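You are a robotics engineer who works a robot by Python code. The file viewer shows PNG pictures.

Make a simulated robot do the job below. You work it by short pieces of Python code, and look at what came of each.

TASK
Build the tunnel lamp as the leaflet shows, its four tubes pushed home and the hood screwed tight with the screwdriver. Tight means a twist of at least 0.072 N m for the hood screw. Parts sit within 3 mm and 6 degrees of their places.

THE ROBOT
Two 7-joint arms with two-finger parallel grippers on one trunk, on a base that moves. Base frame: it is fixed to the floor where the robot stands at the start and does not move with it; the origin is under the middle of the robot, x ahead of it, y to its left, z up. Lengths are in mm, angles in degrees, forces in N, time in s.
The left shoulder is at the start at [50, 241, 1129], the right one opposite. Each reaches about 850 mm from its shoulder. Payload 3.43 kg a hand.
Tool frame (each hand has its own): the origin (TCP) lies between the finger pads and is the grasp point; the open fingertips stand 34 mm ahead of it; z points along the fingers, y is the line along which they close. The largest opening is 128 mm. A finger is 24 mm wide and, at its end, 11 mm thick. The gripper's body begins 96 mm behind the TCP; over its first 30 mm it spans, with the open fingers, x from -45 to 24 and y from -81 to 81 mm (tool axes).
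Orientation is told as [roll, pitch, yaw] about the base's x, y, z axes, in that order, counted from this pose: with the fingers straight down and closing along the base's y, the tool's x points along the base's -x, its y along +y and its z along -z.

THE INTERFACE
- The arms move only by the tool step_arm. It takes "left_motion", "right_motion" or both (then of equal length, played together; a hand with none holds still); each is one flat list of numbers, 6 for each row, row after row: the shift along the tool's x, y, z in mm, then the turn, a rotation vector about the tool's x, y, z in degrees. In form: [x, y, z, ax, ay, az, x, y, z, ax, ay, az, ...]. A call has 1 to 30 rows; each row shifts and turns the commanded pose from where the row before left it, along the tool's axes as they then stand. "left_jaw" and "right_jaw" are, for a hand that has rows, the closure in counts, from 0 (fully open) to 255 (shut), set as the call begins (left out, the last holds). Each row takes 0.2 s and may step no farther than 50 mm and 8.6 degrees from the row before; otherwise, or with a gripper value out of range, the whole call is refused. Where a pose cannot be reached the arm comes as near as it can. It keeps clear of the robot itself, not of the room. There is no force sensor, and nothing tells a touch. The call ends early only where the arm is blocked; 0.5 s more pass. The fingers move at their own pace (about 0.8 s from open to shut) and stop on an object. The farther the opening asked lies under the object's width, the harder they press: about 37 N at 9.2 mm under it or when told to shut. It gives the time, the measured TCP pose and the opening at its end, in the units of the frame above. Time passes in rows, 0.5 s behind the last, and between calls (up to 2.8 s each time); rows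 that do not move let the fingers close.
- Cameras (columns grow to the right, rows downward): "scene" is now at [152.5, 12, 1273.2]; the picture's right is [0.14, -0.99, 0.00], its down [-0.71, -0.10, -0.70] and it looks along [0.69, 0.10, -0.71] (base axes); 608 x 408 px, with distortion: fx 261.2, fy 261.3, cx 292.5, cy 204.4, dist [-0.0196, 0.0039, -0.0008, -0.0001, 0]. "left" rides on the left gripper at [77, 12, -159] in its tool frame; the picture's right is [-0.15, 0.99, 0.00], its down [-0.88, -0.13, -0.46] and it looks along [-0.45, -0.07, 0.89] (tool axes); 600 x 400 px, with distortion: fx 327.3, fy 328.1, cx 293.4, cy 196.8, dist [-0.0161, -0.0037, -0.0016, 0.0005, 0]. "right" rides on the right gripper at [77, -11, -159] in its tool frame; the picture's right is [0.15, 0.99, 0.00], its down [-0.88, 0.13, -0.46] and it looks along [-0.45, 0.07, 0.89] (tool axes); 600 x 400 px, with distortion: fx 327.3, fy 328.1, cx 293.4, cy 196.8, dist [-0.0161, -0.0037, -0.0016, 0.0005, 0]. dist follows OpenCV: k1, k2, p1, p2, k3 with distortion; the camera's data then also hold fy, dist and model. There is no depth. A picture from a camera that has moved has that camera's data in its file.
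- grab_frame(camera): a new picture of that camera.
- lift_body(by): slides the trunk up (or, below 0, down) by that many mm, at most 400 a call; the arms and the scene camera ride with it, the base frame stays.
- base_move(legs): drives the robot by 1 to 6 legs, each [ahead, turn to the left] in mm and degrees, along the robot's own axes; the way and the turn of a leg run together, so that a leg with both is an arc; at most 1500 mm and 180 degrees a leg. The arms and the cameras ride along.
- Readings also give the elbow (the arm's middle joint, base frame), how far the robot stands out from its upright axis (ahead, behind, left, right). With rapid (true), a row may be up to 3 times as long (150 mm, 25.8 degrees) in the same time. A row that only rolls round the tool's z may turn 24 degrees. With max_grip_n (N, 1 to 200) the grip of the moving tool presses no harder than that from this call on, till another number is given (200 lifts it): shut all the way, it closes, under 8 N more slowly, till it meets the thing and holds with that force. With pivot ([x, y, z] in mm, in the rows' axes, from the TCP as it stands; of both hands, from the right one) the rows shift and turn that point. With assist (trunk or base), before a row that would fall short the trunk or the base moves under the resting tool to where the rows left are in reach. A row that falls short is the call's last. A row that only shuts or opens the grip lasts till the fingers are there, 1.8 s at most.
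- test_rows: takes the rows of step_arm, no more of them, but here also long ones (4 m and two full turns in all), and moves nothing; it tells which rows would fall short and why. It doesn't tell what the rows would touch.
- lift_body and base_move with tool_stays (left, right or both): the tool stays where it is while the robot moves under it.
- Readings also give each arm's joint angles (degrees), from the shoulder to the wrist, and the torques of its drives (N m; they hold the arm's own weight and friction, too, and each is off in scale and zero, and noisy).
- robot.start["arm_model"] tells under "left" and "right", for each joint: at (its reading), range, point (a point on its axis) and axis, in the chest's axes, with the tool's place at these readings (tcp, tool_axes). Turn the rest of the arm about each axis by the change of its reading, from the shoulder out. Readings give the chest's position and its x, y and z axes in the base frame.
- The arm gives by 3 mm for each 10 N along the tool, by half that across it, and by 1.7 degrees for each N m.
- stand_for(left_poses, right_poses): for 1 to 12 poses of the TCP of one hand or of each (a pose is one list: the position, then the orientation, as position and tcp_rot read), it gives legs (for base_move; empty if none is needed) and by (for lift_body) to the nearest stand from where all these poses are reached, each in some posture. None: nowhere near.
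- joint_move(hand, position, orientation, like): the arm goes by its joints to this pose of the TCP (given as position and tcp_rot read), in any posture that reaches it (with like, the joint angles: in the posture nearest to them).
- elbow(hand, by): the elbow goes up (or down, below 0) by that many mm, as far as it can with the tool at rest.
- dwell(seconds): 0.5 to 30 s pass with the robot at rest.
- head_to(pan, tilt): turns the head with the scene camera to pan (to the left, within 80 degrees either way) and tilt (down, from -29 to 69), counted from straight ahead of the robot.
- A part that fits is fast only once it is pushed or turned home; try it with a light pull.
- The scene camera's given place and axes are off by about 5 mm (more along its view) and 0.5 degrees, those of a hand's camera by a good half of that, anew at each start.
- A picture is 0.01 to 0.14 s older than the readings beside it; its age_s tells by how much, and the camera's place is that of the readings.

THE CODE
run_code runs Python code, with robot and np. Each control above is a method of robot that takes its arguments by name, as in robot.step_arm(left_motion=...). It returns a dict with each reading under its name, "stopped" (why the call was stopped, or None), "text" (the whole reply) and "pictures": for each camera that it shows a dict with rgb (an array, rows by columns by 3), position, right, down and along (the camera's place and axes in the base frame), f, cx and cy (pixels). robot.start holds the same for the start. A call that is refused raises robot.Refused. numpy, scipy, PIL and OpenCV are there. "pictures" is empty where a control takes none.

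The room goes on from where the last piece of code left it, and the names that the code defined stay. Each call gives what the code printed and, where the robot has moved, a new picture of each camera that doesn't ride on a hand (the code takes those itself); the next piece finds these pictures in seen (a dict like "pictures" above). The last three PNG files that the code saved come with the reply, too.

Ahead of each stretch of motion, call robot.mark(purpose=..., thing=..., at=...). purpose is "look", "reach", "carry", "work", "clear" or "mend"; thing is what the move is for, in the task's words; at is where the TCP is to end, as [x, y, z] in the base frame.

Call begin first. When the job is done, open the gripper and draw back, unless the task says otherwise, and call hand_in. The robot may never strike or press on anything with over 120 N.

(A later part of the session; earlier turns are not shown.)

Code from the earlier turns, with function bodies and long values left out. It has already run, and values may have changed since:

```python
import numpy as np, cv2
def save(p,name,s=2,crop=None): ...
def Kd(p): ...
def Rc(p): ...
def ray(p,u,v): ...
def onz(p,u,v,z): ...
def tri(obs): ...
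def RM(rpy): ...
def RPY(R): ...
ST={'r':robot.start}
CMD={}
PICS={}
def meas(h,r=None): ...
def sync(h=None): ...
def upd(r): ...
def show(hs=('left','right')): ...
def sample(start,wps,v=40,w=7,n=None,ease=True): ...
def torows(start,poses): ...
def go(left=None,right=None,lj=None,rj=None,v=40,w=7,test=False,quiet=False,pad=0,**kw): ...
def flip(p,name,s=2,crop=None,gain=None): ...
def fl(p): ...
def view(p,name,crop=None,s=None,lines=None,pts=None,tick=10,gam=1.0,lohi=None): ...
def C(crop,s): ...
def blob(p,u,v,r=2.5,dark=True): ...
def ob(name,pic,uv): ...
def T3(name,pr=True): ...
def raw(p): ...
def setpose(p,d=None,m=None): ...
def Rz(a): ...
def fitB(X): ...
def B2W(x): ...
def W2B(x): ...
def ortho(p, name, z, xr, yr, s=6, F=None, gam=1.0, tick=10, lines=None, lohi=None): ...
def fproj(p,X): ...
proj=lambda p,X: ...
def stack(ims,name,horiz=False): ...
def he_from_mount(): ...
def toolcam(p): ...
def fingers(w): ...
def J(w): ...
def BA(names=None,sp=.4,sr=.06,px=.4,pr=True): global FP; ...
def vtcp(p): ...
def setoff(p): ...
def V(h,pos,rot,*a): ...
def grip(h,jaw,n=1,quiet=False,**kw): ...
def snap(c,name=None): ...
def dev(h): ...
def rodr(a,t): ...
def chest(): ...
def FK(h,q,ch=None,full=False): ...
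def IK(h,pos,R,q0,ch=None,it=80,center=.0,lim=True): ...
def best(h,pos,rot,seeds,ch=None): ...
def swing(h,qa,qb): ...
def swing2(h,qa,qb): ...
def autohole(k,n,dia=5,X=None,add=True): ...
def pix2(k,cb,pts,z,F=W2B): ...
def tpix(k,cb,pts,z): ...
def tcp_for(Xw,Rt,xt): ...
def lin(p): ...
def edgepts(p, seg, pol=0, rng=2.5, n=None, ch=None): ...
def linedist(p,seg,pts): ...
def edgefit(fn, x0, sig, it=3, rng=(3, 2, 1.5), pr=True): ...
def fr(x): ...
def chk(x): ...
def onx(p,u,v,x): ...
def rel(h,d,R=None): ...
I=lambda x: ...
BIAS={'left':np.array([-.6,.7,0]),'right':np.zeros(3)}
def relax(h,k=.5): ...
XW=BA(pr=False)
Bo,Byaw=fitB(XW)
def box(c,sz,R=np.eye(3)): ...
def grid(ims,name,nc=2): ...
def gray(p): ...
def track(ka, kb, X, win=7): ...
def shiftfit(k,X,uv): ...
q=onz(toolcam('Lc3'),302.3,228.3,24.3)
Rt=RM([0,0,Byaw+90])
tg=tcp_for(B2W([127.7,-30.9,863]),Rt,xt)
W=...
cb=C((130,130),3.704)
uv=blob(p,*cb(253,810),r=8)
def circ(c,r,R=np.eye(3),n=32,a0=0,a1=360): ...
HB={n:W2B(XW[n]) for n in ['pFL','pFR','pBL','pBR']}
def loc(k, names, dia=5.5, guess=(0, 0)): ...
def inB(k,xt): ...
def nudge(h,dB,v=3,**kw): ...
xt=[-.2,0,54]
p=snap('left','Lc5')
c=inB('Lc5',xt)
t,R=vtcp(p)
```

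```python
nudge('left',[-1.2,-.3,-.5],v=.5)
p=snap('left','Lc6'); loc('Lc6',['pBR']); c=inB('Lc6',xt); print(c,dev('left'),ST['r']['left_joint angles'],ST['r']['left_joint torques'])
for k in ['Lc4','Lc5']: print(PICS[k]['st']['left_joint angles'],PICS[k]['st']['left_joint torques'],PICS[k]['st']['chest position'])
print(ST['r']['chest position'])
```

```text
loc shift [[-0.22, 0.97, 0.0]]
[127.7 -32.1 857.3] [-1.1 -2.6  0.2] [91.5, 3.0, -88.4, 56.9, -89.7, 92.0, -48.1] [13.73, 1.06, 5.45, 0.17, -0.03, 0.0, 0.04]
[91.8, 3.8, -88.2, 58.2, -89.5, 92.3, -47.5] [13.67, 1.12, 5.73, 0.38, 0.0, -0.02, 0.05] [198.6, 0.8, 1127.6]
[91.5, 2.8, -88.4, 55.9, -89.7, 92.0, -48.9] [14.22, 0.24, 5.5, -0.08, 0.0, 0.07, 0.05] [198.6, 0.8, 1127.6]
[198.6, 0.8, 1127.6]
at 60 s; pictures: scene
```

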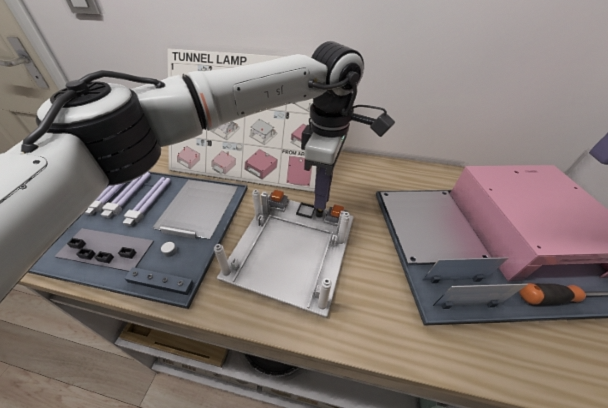

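```python
nudge('left',[.3,.6,-5],v=1.7)
p=snap('left','Lc7'); loc('Lc7',['pBR']); c=inB('Lc7',xt); print(c,dev('left'),ST['r']['left_joint angles'],ST['r']['left_joint torques'])
t,R=vtcp(p)
view(p,'a.png',(280,210,335,275),lines=[circ(B2W([127.7,-30.9,856.8]),8.4),(circ(t+R@xt,5),(0,255,0))],gam=.6)
for k in PICS:
    p=PICS[k]
    if 'st' in p and p['cam']=='left':
        s=p['st']; ch=(np.array([199.3,0,s['chest position'][2]]),np.eye(3)); f=FK('left',s['left_joint angles'],ch)[0]
        print(k,'FK-cmd',f-p['cmd'][0],'vis-cmd',vtcp(p)[0]-p['cmd'][0],'read-cmd',p['tcp'][0]-p['cmd'][0],s['chest position'])
```

```text
loc shift [[-2.09, 2.02, 0.0]]
[128.3 -30.9 853.6] [ 0.5 -1.  -0.3] [91.1, 3.0, -88.6, 56.3, -89.8, 91.7, -48.6] [13.95, 0.83, 5.38, 0.23, -0.25, -0.25, 0.13]
a.png crop (280, 210) scale 15.385
La1 FK-cmd [ 0.9 -1.7  1.9] vis-cmd [ 0.2 -1.   2.2] read-cmd [-1.  -1.2  1. ] [199.1, 0.1, 1127.5]
La2 FK-cmd [-0.2 -1.7 23.1] vis-cmd [-1.6 -3.9 23.8] read-cmd [-2.4 -0.7 24.1] [198.7, -0.6, 1127.3]
La3 FK-cmd [ 2.3 -0.6 -1.5] vis-cmd [ 1.3 -0.  -1. ] read-cmd [ 1.  -0.7 -0.4] [199.1, 0.0, 1127.6]
La4 FK-cmd [ 1.8 -0.9 -2.1] vis-cmd [ 2.  -2.1 -1.4] read-cmd [ 1.6 -1.  -1.8] [199.2, -0.1, 1127.6]
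La5 FK-cmd [ 1.1  1.  -2.7] vis-cmd [ 0.4  1.7 -3.5] read-cmd [ 0.7  1.1 -3.4] [198.4, -0.1, 1130.1]
La6 FK-cmd [ 0.9 -0.9  0. ] vis-cmd [ 0.7 -0.7 -0.4] read-cmd [ 1.2 -0.1  0.2] [198.3, 0.1, 1130.0]
La7 FK-cmd [ 1.1 -2.4 -1. ] vis-cmd [ 1.4 -1.6 -0.7] read-cmd [ 2.1 -1.6 -1.2] [200.0, -0.3, 1128.0]
La8 FK-cmd [ 1.6 -0.8 -2.3] vis-cmd [ 1.5  0.  -2.1] read-cmd [ 2.8  0.9 -2.6] [200.0, -0.4, 1128.1]
La9 FK-cmd [-0.  -1.7  0.5] vis-cmd [ 0.  -0.7  1.2] read-cmd [-0.8 -0.8 -0.7] [199.8, -0.4, 1128.1]
La9b FK-cmd [-0.  -1.7  0.5] vis-cmd [ 0.  -0.7  1.2] read-cmd [-0.8 -0.8 -0.7] [199.8, -0.4, 1128.1]
La10 FK-cmd [-0.1 -1.8  5.5] vis-cmd [-1.7  0.1  5.9] read-cmd [-1.   0.1  6.4] [198.5, 0.9, 1128.8]
Lb1 FK-cmd [ 4.8 -2.2 -1.3] vis-cmd [ 3.2 -1.2 -1.2] read-cmd [ 3.7  0.1 -1.3] [199.4, -0.4, 1129.8]
Lb1b FK-cmd [ 4.8 -2.2 -1.3] vis-cmd [ 3.1 -1.  -1.1] read-cmd [ 3.7  0.1 -1.3] [199.4, -0.4, 1129.8]
Lb2 FK-cmd [ 0.9  0.2 -1.4] vis-cmd [ 1.  -0.7 -0.9] read-cmd [ 0.5  0.5 -1.5] [199.4, -0.4, 1129.8]
Lb3 FK-cmd [ 0.8 -2.5 -1. ] vis-cmd [ 1.6 -0.7 -2.2] read-cmd [ 0.4 -1.1 -1.7] [198.7, 0.8, 1128.9]
Lb4 FK-cmd [ 0.6 -1.9  9.2] vis-cmd [-0.2 -1.4  9.2] read-cmd [-0.2 -0.7  9.7] [196.9, -0.5, 1129.7]
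Lb5 FK-cmd [-0.1 -2.3  2.3] vis-cmd [-1.6 -1.4  0.1] read-cmd [-0.1 -1.7  0.2] [199.6, -0.7, 1130.8]
Lc1 FK-cmd [ 1.3 -2.6  1.3] vis-cmd [ 0.2 -2.8 -1.2] read-cmd [ 0.  -1.8 -0.7] [199.7, 0.4, 1132.5]
Lc2 FK-cmd [ 0.7 -3.6  2.4] vis-cmd [-0.1 -1.5  0.4] read-cmd [-1.2 -2.3  1.9] [199.6, 0.4, 1132.5]
Lc3 FK-cmd [ 1.3 -3.2  1.5] vis-cmd [-0.1 -2.6  0.7] read-cmd [ 0.8 -1.7  0. ] [199.7, 0.4, 1132.5]
Lc4 FK-cmd [-1.4 -0.8 -0.1] vis-cmd [-2.5  0.2  0.2] read-cmd [-1.6 -0.5  1.3] [198.6, 0.8, 1127.6]
Lc5 FK-cmd [ 0.9 -1.1 -1.2] vis-cmd [-0.1  0.2  0. ] read-cmd [ 1.1 -0.8 -0.4] [198.6, 0.8, 1127.6]
Lc6 FK-cmd [-1.  -2.6 -0.7] vis-cmd [-1.5 -0.9 -1.5] read-cmd [-1.1 -2.6  0.2] [198.6, 0.8, 1127.6]
Lc7 FK-cmd [ 0.5 -1.1 -0.2] vis-cmd [-0.9 -0.4 -0.2] read-cmd [ 0.5 -1.  -0.3] [198.5, 0.8, 1127.6]
at 61 s; pictures: scene, a.png
```

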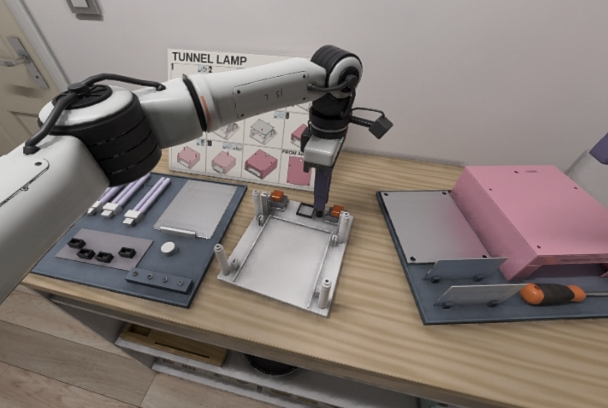

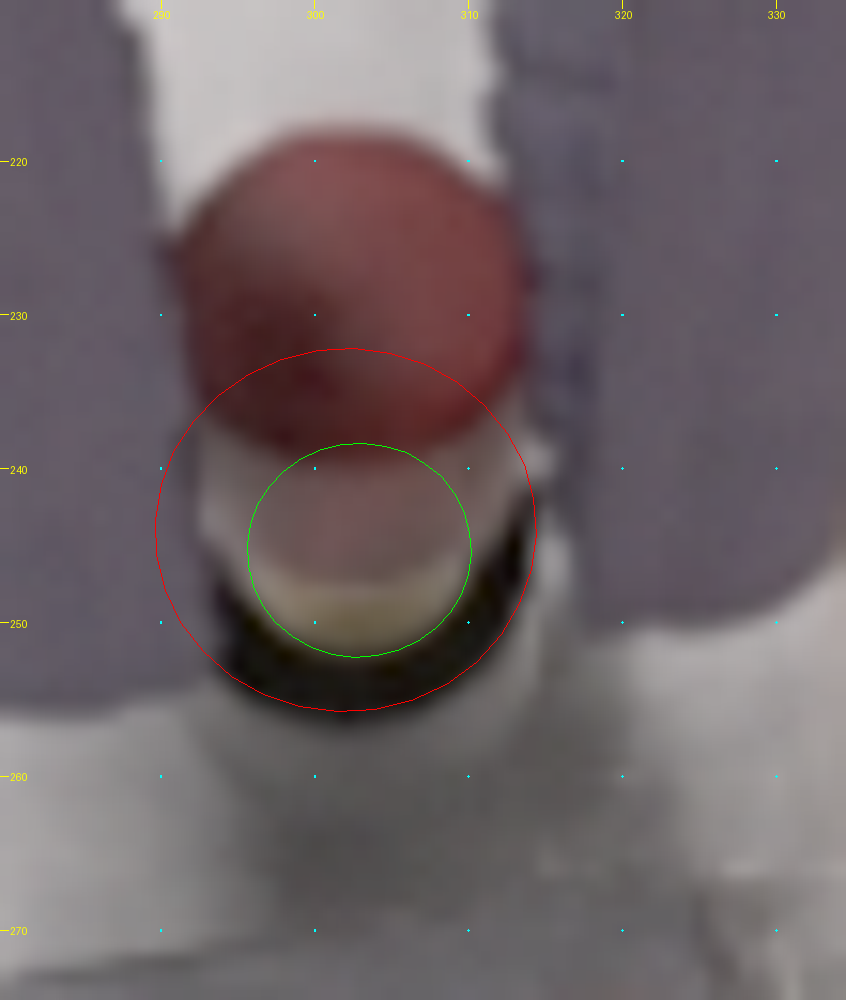

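```python
robot.mark(purpose='work',thing='red lamp',at=list(CMD['left'][0]-[0,0,11]))
nudge('left',[0,0,-14],v=3)
p=snap('left','Lc8'); loc('Lc8',['pBR']); c=inB('Lc8',xt); print(c,dev('left'),ST['r']['left_joint angles'],ST['r']['left_joint torques'])
t,R=vtcp(p)
view(p,'a.png',(280,210,335,275),lines=[circ(B2W([127.7,-30.9,856.8]),8.4),(circ(t+R@xt,5),(0,255,0)),(circ(t+R@[xt[0],xt[1],24.3],7),(0,255,0))],gam=.6)
```

```text
loc shift [[-1.13, 1.68, 0.0]]
[127.9 -31.  846.3] [-0.9 -0.9  6.1] [90.3, 3.5, -88.9, 57.3, -90.3, 90.6, -48.1] [9.77, 1.36, 2.63, 0.17, -0.2, 0.17, 0.07]
a.png crop (280, 210) scale 15.385
at 62 s; pictures: scene, a.png
```

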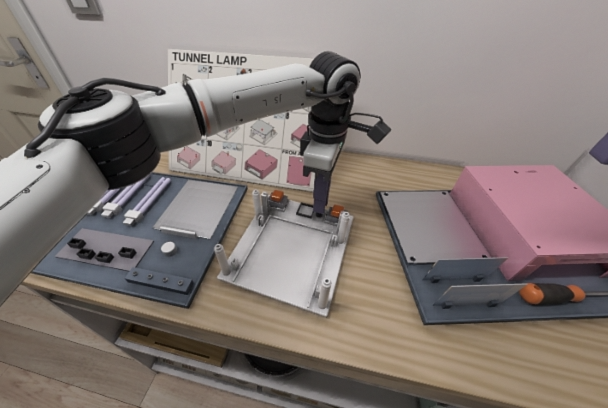

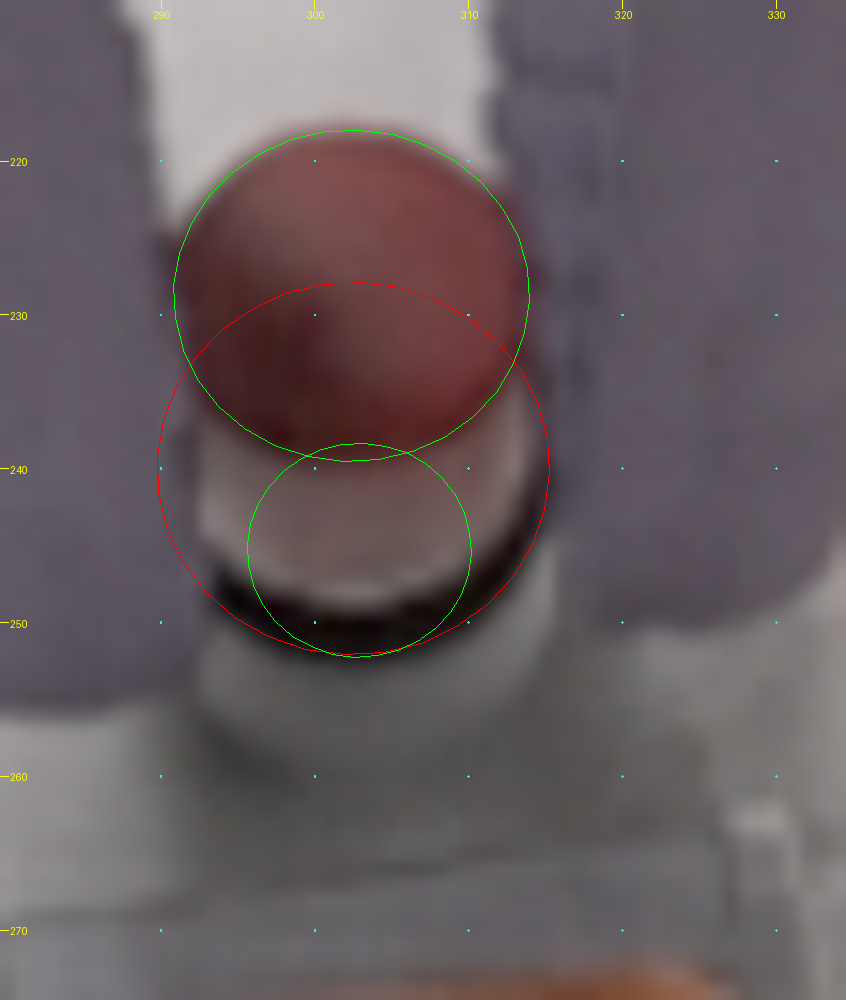

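```python
nudge('left',[0,0,-8],v=3,lj=255,max_grip_n=35,pad=1)
p=snap('left','Lc9'); loc('Lc9',['pBR']); c=inB('Lc9',xt); print(c,dev('left'),ST['r']['left_joint angles'],ST['r']['left_joint torques'],ST['r']['left_grip_width'],ST['r']['chest position'])
stack([view(k,None,(280,210,335,275),12,gam=.6) for k in ['Lc8','Lc9']],'a.png',True)
tr=track('Lc8','Lc9',B2W([[71.7,-91.9,924.5],[85,-71,846],[150,-104,843],[127,-80,876],[110,-90,850]]),win=7)
print(shiftfit('Lc9',B2W([[71.7,-91.9,924.5],[85,-71,846],[150,-104,843],[127,-80,876],[110,-90,850]]),np.array([t[0] for t in tr])))
```

```text
loc shift [[-0.5, 1.12, 0.0]]
[128.3 -31.1 842.6] [-0.3 -1.   9.9] [89.9, 3.3, -89.3, 57.2, -90.8, 90.2, -48.0] [6.22, 1.0, 0.88, 0.34, -0.17, -0.37, 0.06] 13.1 [197.3, -0.1, 1126.4]
(array([-0.2,  0.1, -0.5]), array([-0.1,  0. ,  0.1,  0.4, -0.5, -0.1,  5.5, -0.8, -0.1,  0.1]))
at 64 s; pictures: scene, a.png
```

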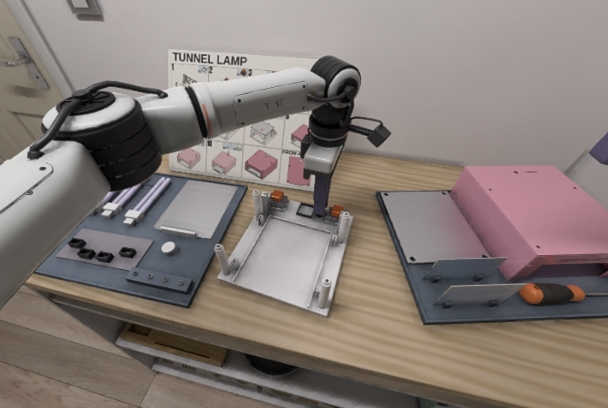

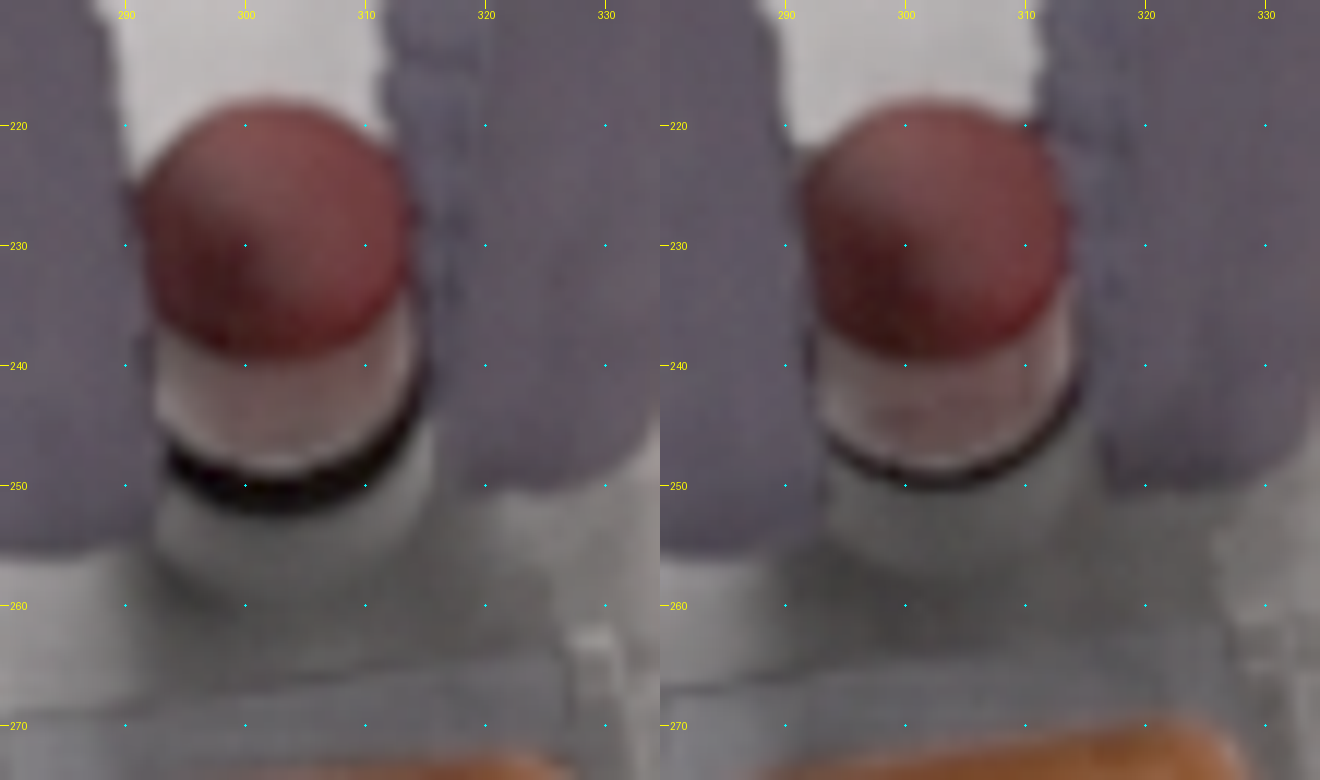

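```python
nudge('left',[0,0,12],v=5)
p=snap('left','Lc10'); loc('Lc10',['pBR']); c=inB('Lc10',xt); print(c,dev('left'),ST['r']['left_joint torques'])
stack([view(k,None,(280,210,335,275),12,gam=.6) for k in ['Lc9','Lc10']],'a.png',True)
```

```text
loc shift [[-1.95, 1.43, 0.0]]
[127.7 -30.9 841.2] [-2.2 -1.1 -2.4] [16.04, 1.25, 6.25, 0.17, -0.07, 0.22, 0.04]
at 65 s; pictures: scene, a.png
```

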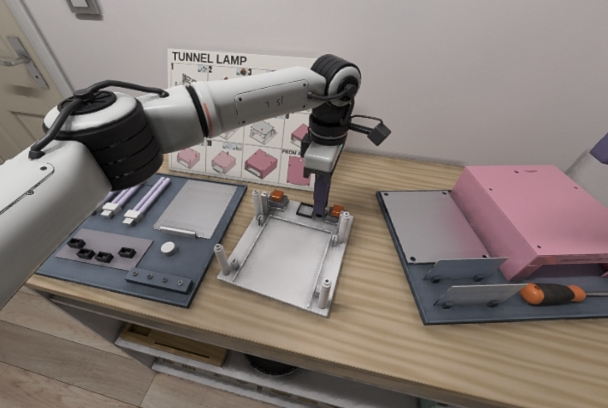

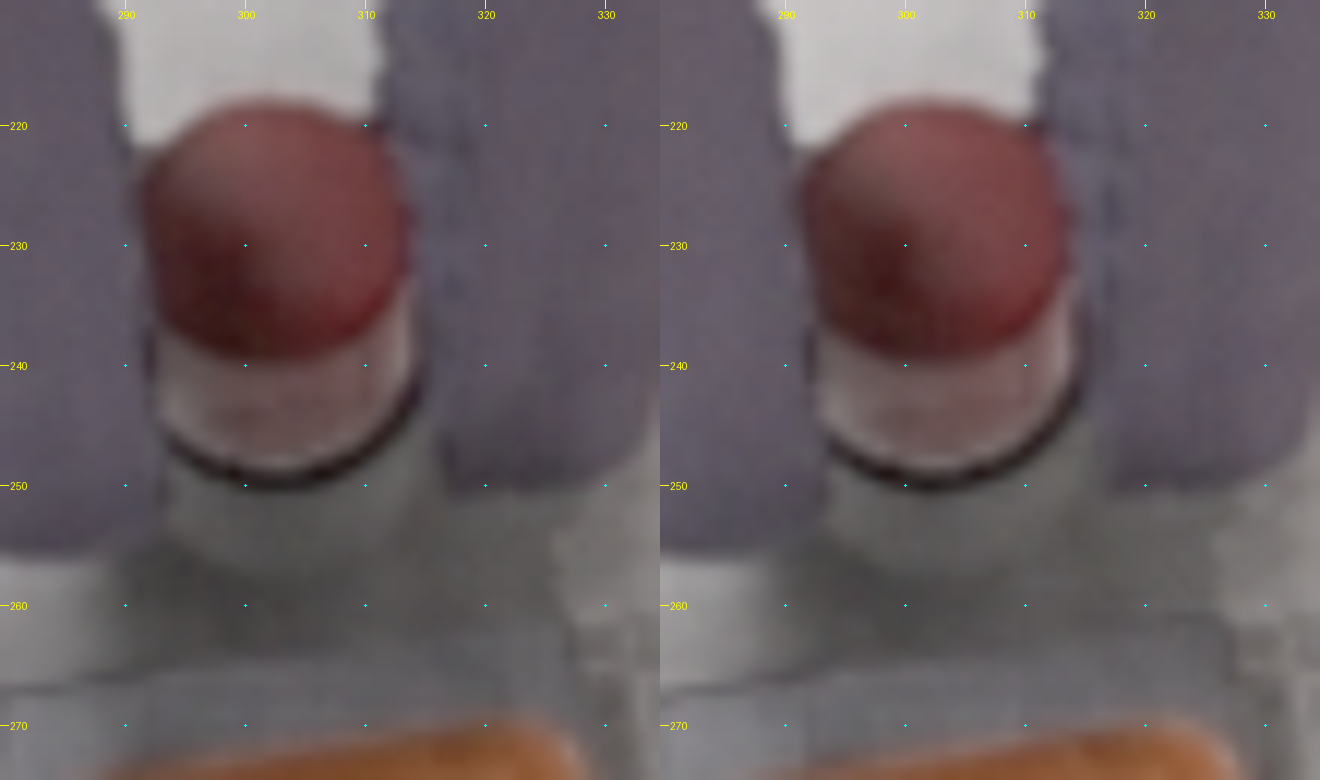

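```python
robot.mark(purpose='clear',thing='red lamp',at=[752,9,985])
go(left=[rel('left',[0,0,-2])],lj=J(42),pad=1,quiet=True,max_grip_n=200)
relax('left',0); BIAS['left']=np.array([-.3,1.,0]); relax('left',0)
robot.mark(purpose='reach',thing='timer',at=[639,567,900])
W=dict(left=[rel('left',[0,0,45]),([745,60,990],[0,0,78]),([645,520,1000],[0,0,75.3]),V('left',[639.2,567.3,975],[0,0,75.3]),V('left',[639.2,567.3,924],[0,0,75.3],20)])
go(**W,test=True); go(**W,v=45)
p=snap('left','Ld1'); setoff(p); view(p,'a.png',(100,120,500,400))
ortho(p,'b.png',884.5,(610,670),(540,600),12,tick=5)
```

```text
21 every row is in reach
left pos [638.5 565.2 921.4] rot [ 0.  -0.1 75.1] w 42.0 | meas-cmd [-0.4 -3.1 -2.6] [ 0.1 -0.  -0.2] 
   q [88.3, 76.4, -82.7, 75.4, -91.9, 95.2, -106.2] tau [8.23, 1.27, 6.32, 0.81, 0.04, -0.01, 0.11]
t 69.4 stopped None chest [199.0, 0.4, 1130.9]
vis [639.8 563.6 922.7] [-0.16, -0.19, 75.03] cmd-vis [-0.9  4.7  1.3] [-0.14, 0.2, 0.27]
a.png crop (100, 120) scale 3.5
at 69 s; pictures: scene, a.png, b.png
```

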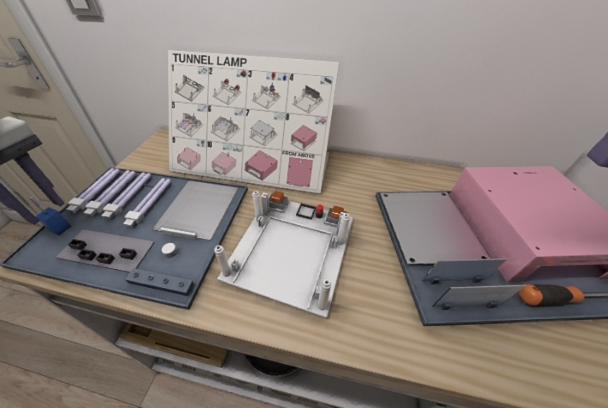

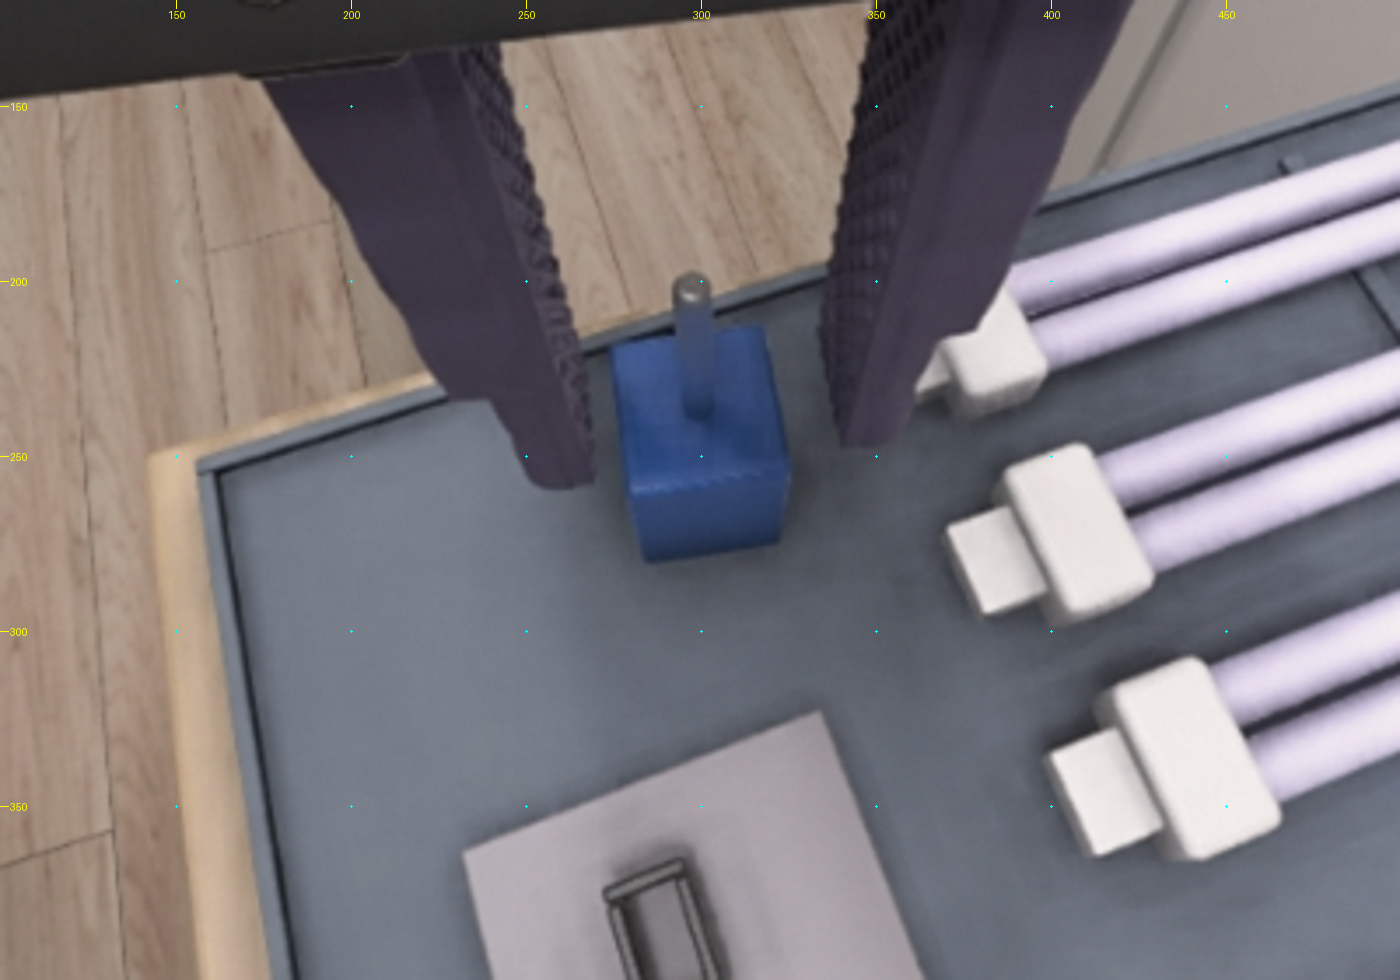

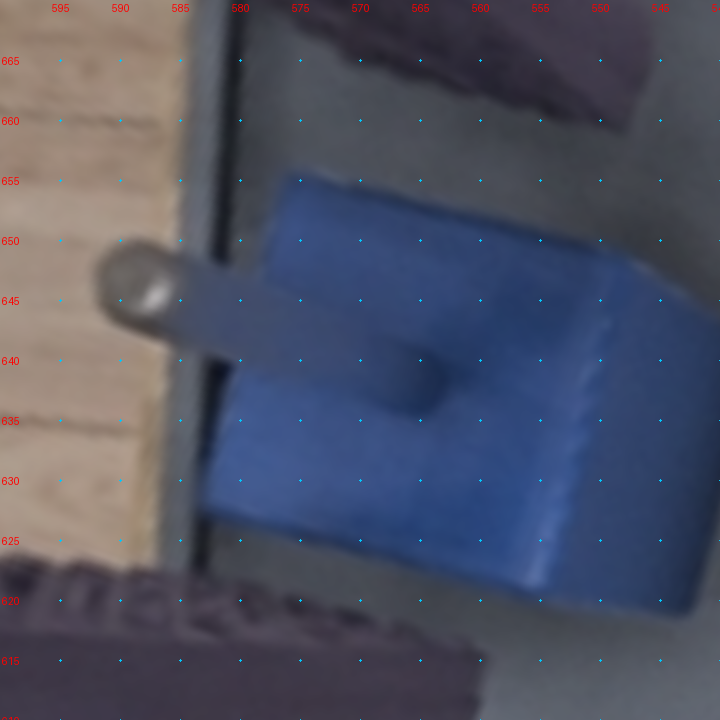

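```python
go(left=[(CMD['left'][0]+[-1.2,.3,-24],RM([0,0,75.9]))],v=9)
if abs(dev('left')[2])<4: grip('left',255)
p=snap('left','Ld2'); setoff(p); view(p,'a.png',(245,150,365,290))
```

```text
left pos [638.5 568.9 900.2] rot [-0.1 -0.1 75.6] w 42.0 | meas-cmd [0.8 0.3 0.2] [ 0.1 -0.1 -0.3] 
   q [85.6, 76.7, -83.5, 75.1, -91.6, 91.8, -106.2] tau [8.0, 0.93, 6.31, 0.22, 0.0, 0.03, 0.05]
t 70.7 stopped None chest [199.1, 0.3, 1130.9]
left width 28.8 None t 71.9
vis [639.3 567.4 901.2] [-0.19, -0.16, 75.56] cmd-vis [-1.6  1.2 -1.2] [-0.11, 0.22, 0.34]
a.png crop (245, 150) scale 7.143
at 72 s; pictures: scene, a.png
```

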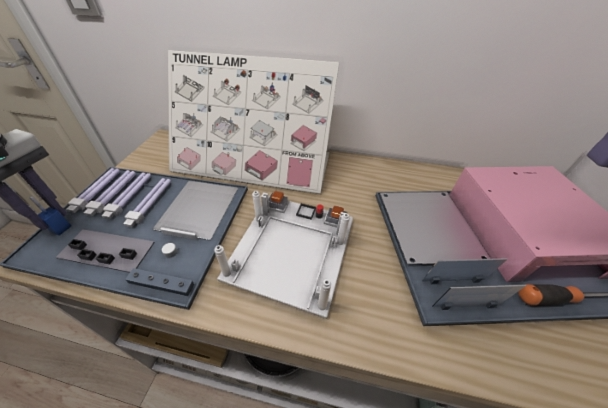

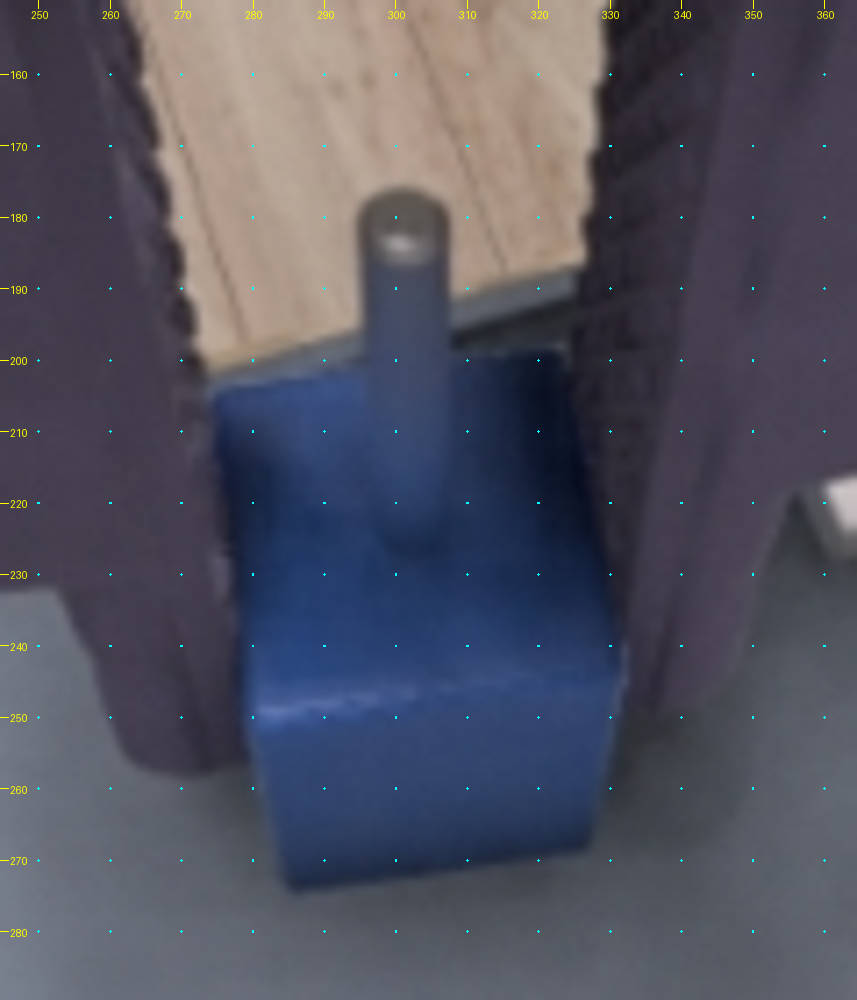

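```python
cb=C((245,150),7.143)
q=tpix('Ld2',cb,[(286,893),(592,851)],61.7); print(q); print(tpix('Ld2',cb,[(211,393),(563,349)],16.2),tpix('Ld2',cb,[(403,226)],900.7-932.3))
xt=[q[:,0].mean()-15,q[:,1].mean(),61.7]; print(xt); relax('left',0)
Rt=RM([0,0,Byaw+90]); tg=tcp_for(B2W([128,-.2,857]),Rt,xt)
robot.mark(purpose='carry',thing='timer',at=list(tg-[0,0,14]))
W=dict(left=[rel('left',[0,0,45]),([645,520,1005],[0,0,76]),V('left',tg+[-3,35,88],Rt),V('left',tg+[0,0,50],Rt,30),V('left',tg+[0,0,10],Rt,18),V('left',tg,Rt,5)])
go(**W,test=True); go(**W,v=45)
p=snap('left','Ld3'); setoff(p); print(inB('Ld3',xt))
view(p,'a.png',(130,130,480,400),gam=1.)
```

```text
[[ 16.1  14.9  61.7]
 [ 16.3 -14.7  61.7]]
[[-14.7  15.   16.2]
 [-14.5 -14.9  16.2]] [[ -0.2  -0.  -31.6]]
[np.float64(1.184669918974457), np.float64(0.1389381233190239), 61.7]
22 every row is in reach
left pos [759.5  42.5 918.8] rot [ 0.   0.2 77.8] w 28.8 | meas-cmd [-0.4  1.1  0.1] [-0.2  0.  -0.4] 
   q [91.8, 7.9, -87.9, 59.7, -89.5, 92.8, -50.4] tau [14.53, 0.1, 5.98, 0.0, 0.06, 0.14, 0.01]
t 76.8 stopped None chest [198.8, -0.6, 1127.8]
vis [760.3  40.9 917.4] [-0.0, 0.13, 77.71] cmd-vis [-0.4  0.5  1.3] [0.13, -0.03, 0.51]
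[128.    0.2 855.7]
a.png crop (130, 130) scale 3.704
at 77 s; pictures: scene, a.png
```

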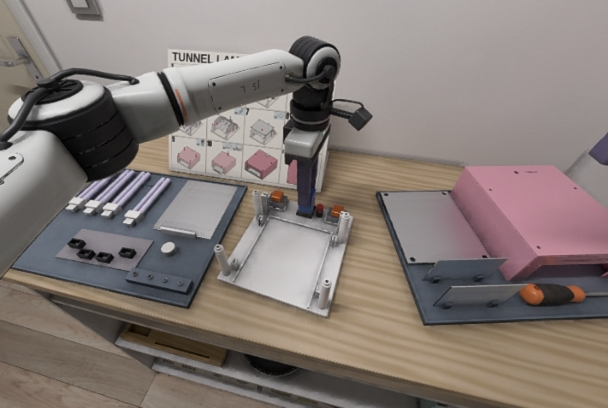

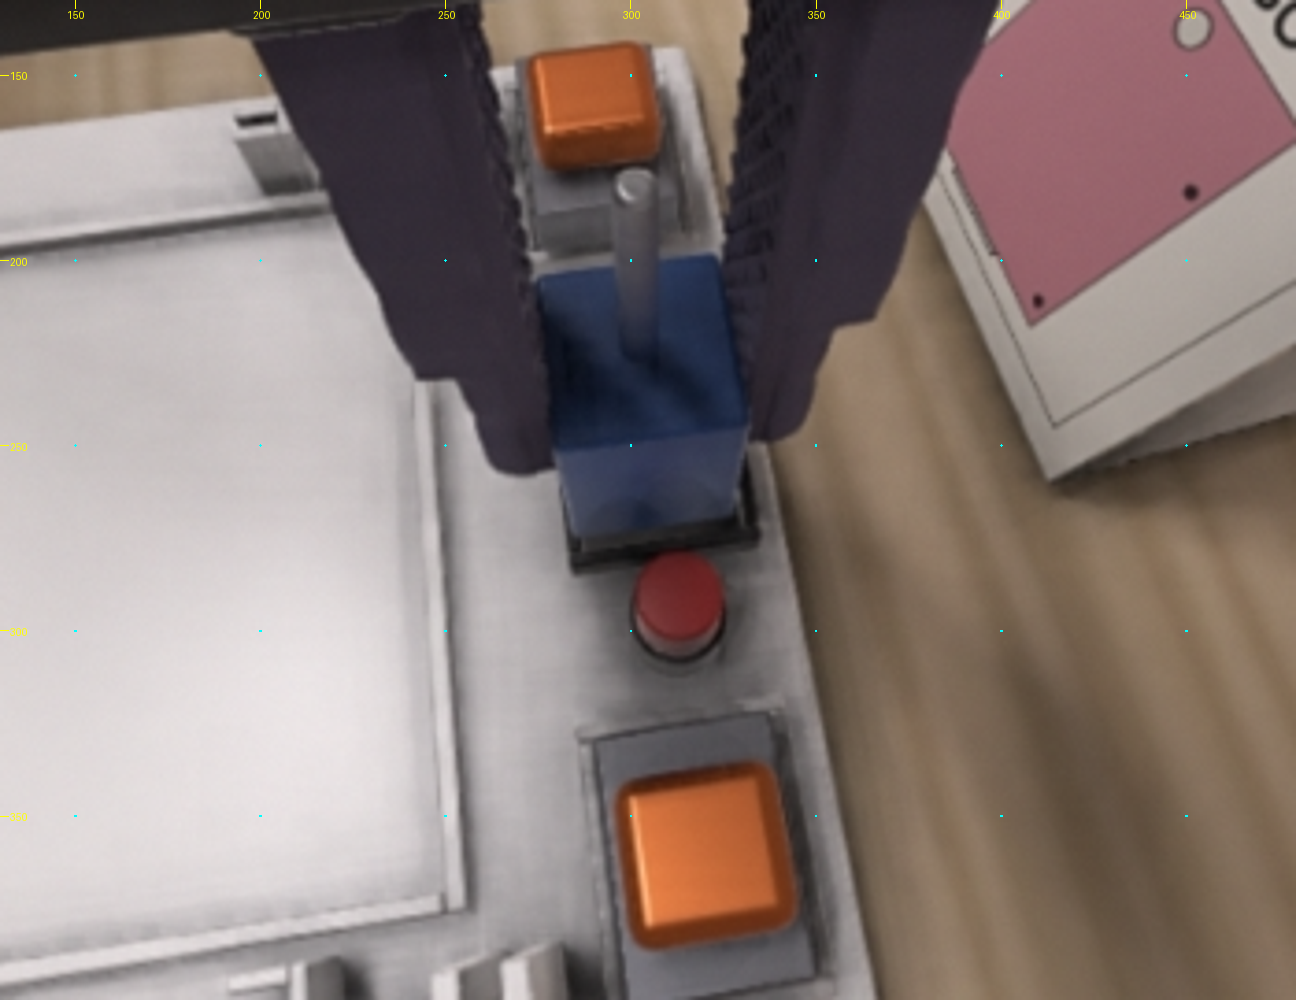

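```python
p=PICS['Ld3']; t,R=vtcp(p)
bot=np.array([[16.2,14.9,61.7],[16.2,-14.7,61.7]])@R.T+t
print(W2B(bot))
ortho(p,'a.png',849.5,(100,156),(-45,5),18,B2W,.6,tick=5)
```

```text
[[113.1 -14.7 855.8]
 [142.7 -15.  855.8]]
at 77 s; pictures: a.png
```

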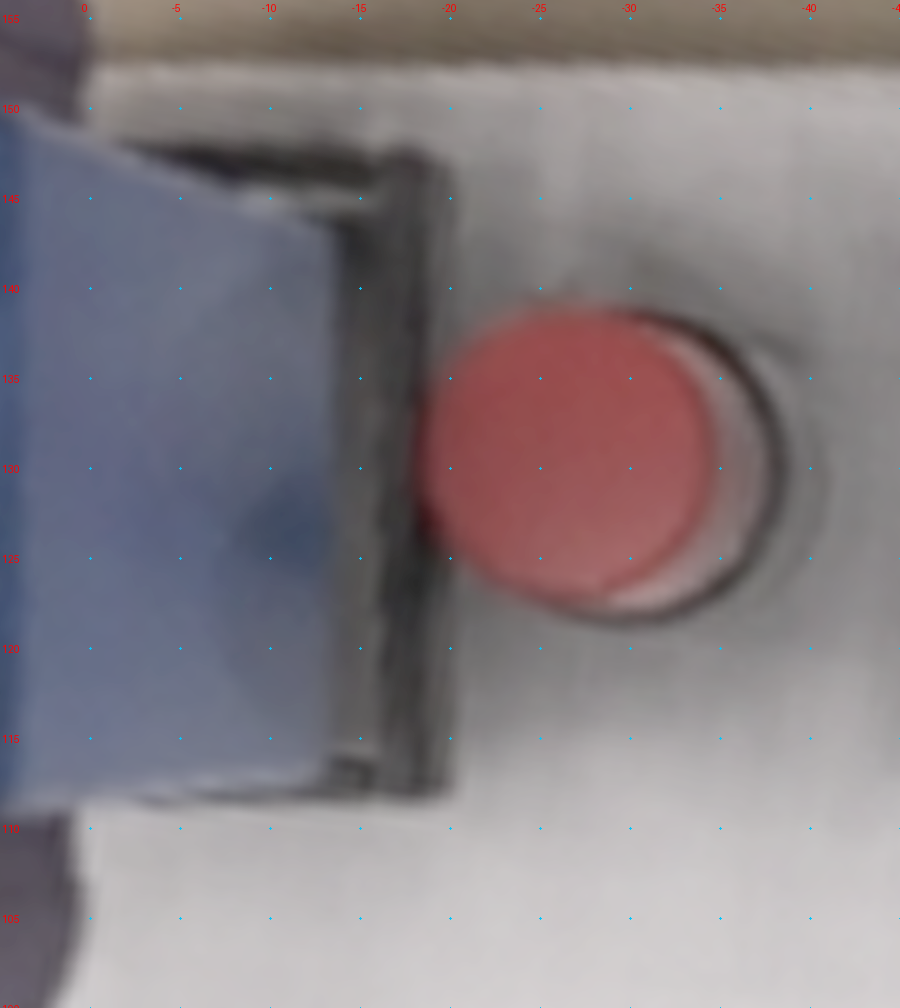

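```python
d=Rz(Byaw)@[1.2,-.3,0]
go(left=[rel('left',d+[0,0,-3]),rel('left',d+[0,0,-11])],v=2.5,quiet=True)
p=snap('left','Ld4'); print(inB('Ld4',xt),dev('left'),ST['r']['left_joint torques'])
ortho(p,'a.png',849.5,(100,156),(-45,5),18,B2W,.6,tick=5)
```

```text
[129.5  -0.9 847. ] [-0.1 -1.6  2.5] [11.45, 0.12, 4.28, 0.81, 0.2, 0.0, 0.09]
at 78 s; pictures: scene, a.png
```

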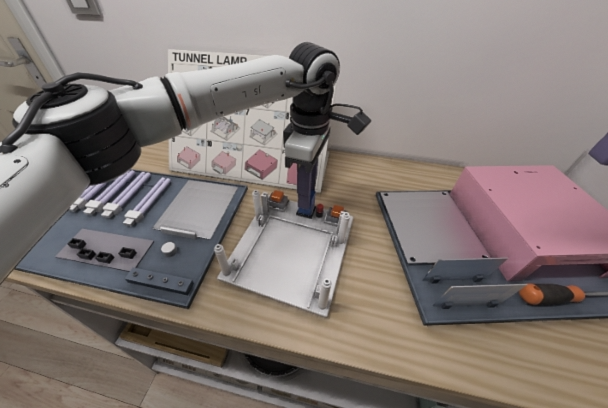

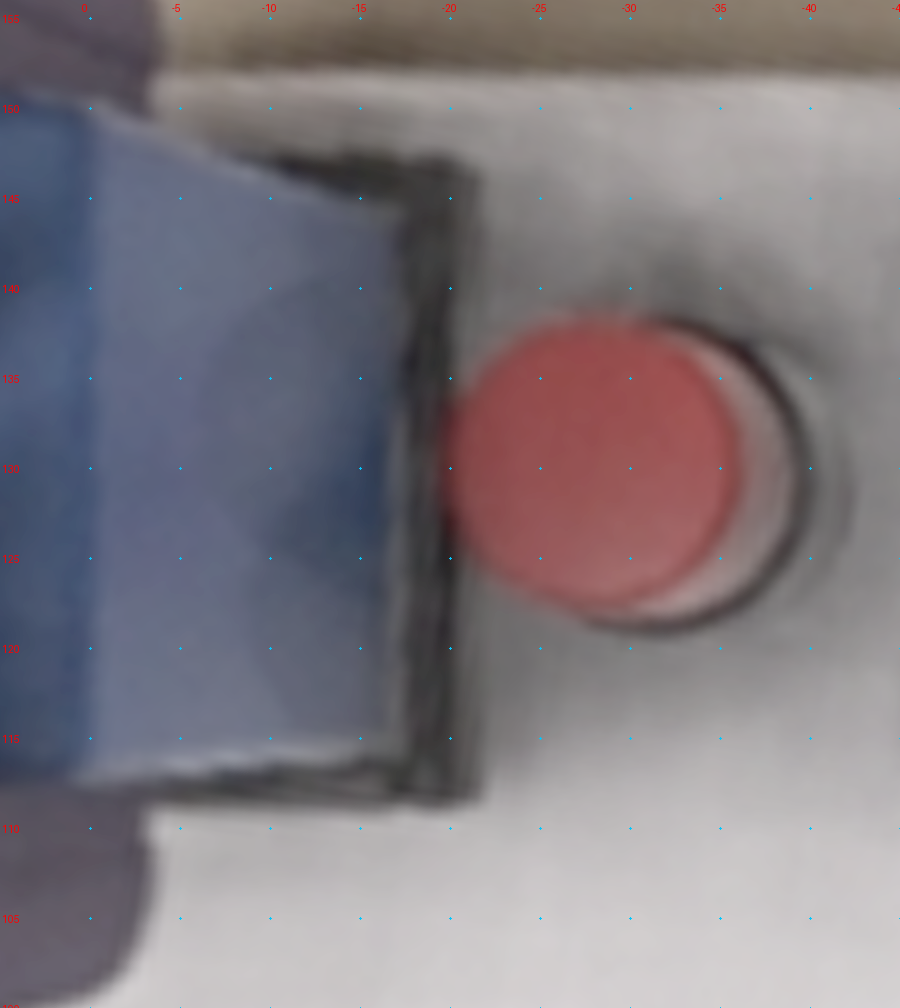

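```python
robot.mark(purpose='work',thing='timer',at=list(CMD['left'][0]-[0,0,2]))
nudge('left',[0,0,-12],v=3,pad=1)
p=snap('left','Ld5'); print(inB('Ld5',xt),dev('left'),ST['r']['left_joint torques'])
stack([view(k,None,(265,190,345,310),8,gam=.6) for k in ['Ld4','Ld5']],'a.png',True)
```

```text
[128.5   0.2 842.3] [-0.4 -1.3  6.9] [7.58, -0.28, 2.54, 0.77, 0.26, -0.38, -0.01]
at 80 s; pictures: scene, a.png
```

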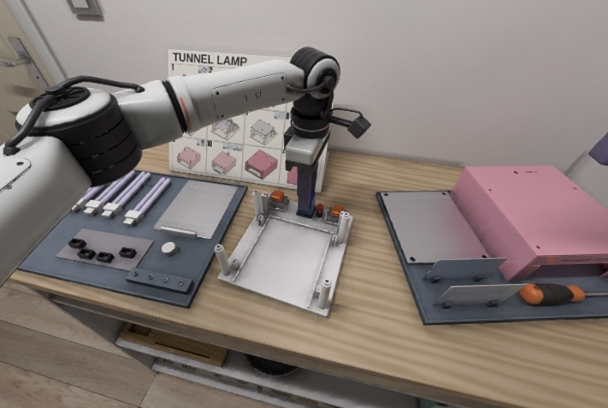

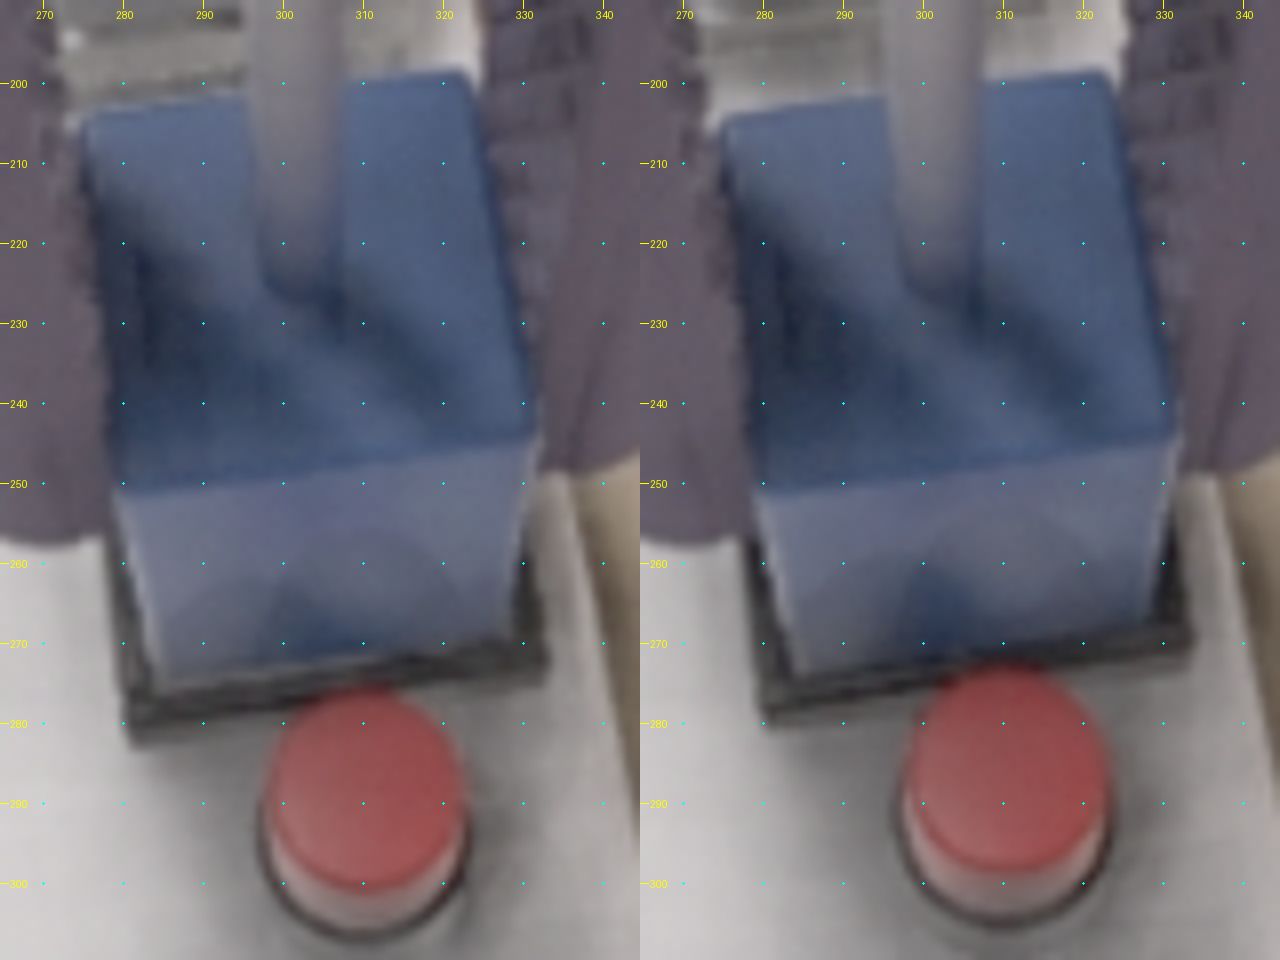

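```python
nudge('left',[0,0,9.5],v=5)
p=snap('left','Ld6'); print(inB('Ld6',xt),dev('left'),ST['r']['left_joint torques'])
a=view('Ld6',None,(265,190,345,310),5,gam=.6)
# guides: triangulate top corners
c8=C((230,200),9.091); c9=C((200,190),6.667); c7=C((0,0),1400/600); cc4=C((130,130),3.704); cb3=C((170,170),4.667)
X,e=tri([(PICS['La8'],*c8(1118,737)),(PICS['La7'],*c7(940,366)),(PICS['Lc4'],*cc4(425,782))]); print('guide R',W2B(X),e)
ims=[ortho(k,None,W2B(X)[2],(80,112),(-100,-68),14,B2W,1.3,tick=5) for k in ['La8','La7','Lc4']]+[ortho(k,None,W2B(X)[2],(80,112),(68,100),14,B2W,1.3,tick=5) for k in ['Lb3','La7','La5']]
grid(ims,'a.png',3)
ims=[ortho(k,None,851,(550,655),(330,530),7) for k in ['L1']]+[a]
stack(ims,'b.png')
ims=[ortho(k,None,851,(555,615),(345,520),8) for k in ['La5','La6','Lb1']]
stack(ims,'c.png')
```

```text
[128.6  -0.4 843.2] [-0.1 -1.4 -2.7] [14.37, 1.03, 5.77, 0.49, 0.05, -0.08, 0.01]
guide R [ 88.8 -89.2 905.5] [array([-0.1,  0.8]), array([0.9, 0.1]), array([ 1.3, -1.6])]
at 81 s; pictures: scene, a.png, b.png, c.png
```

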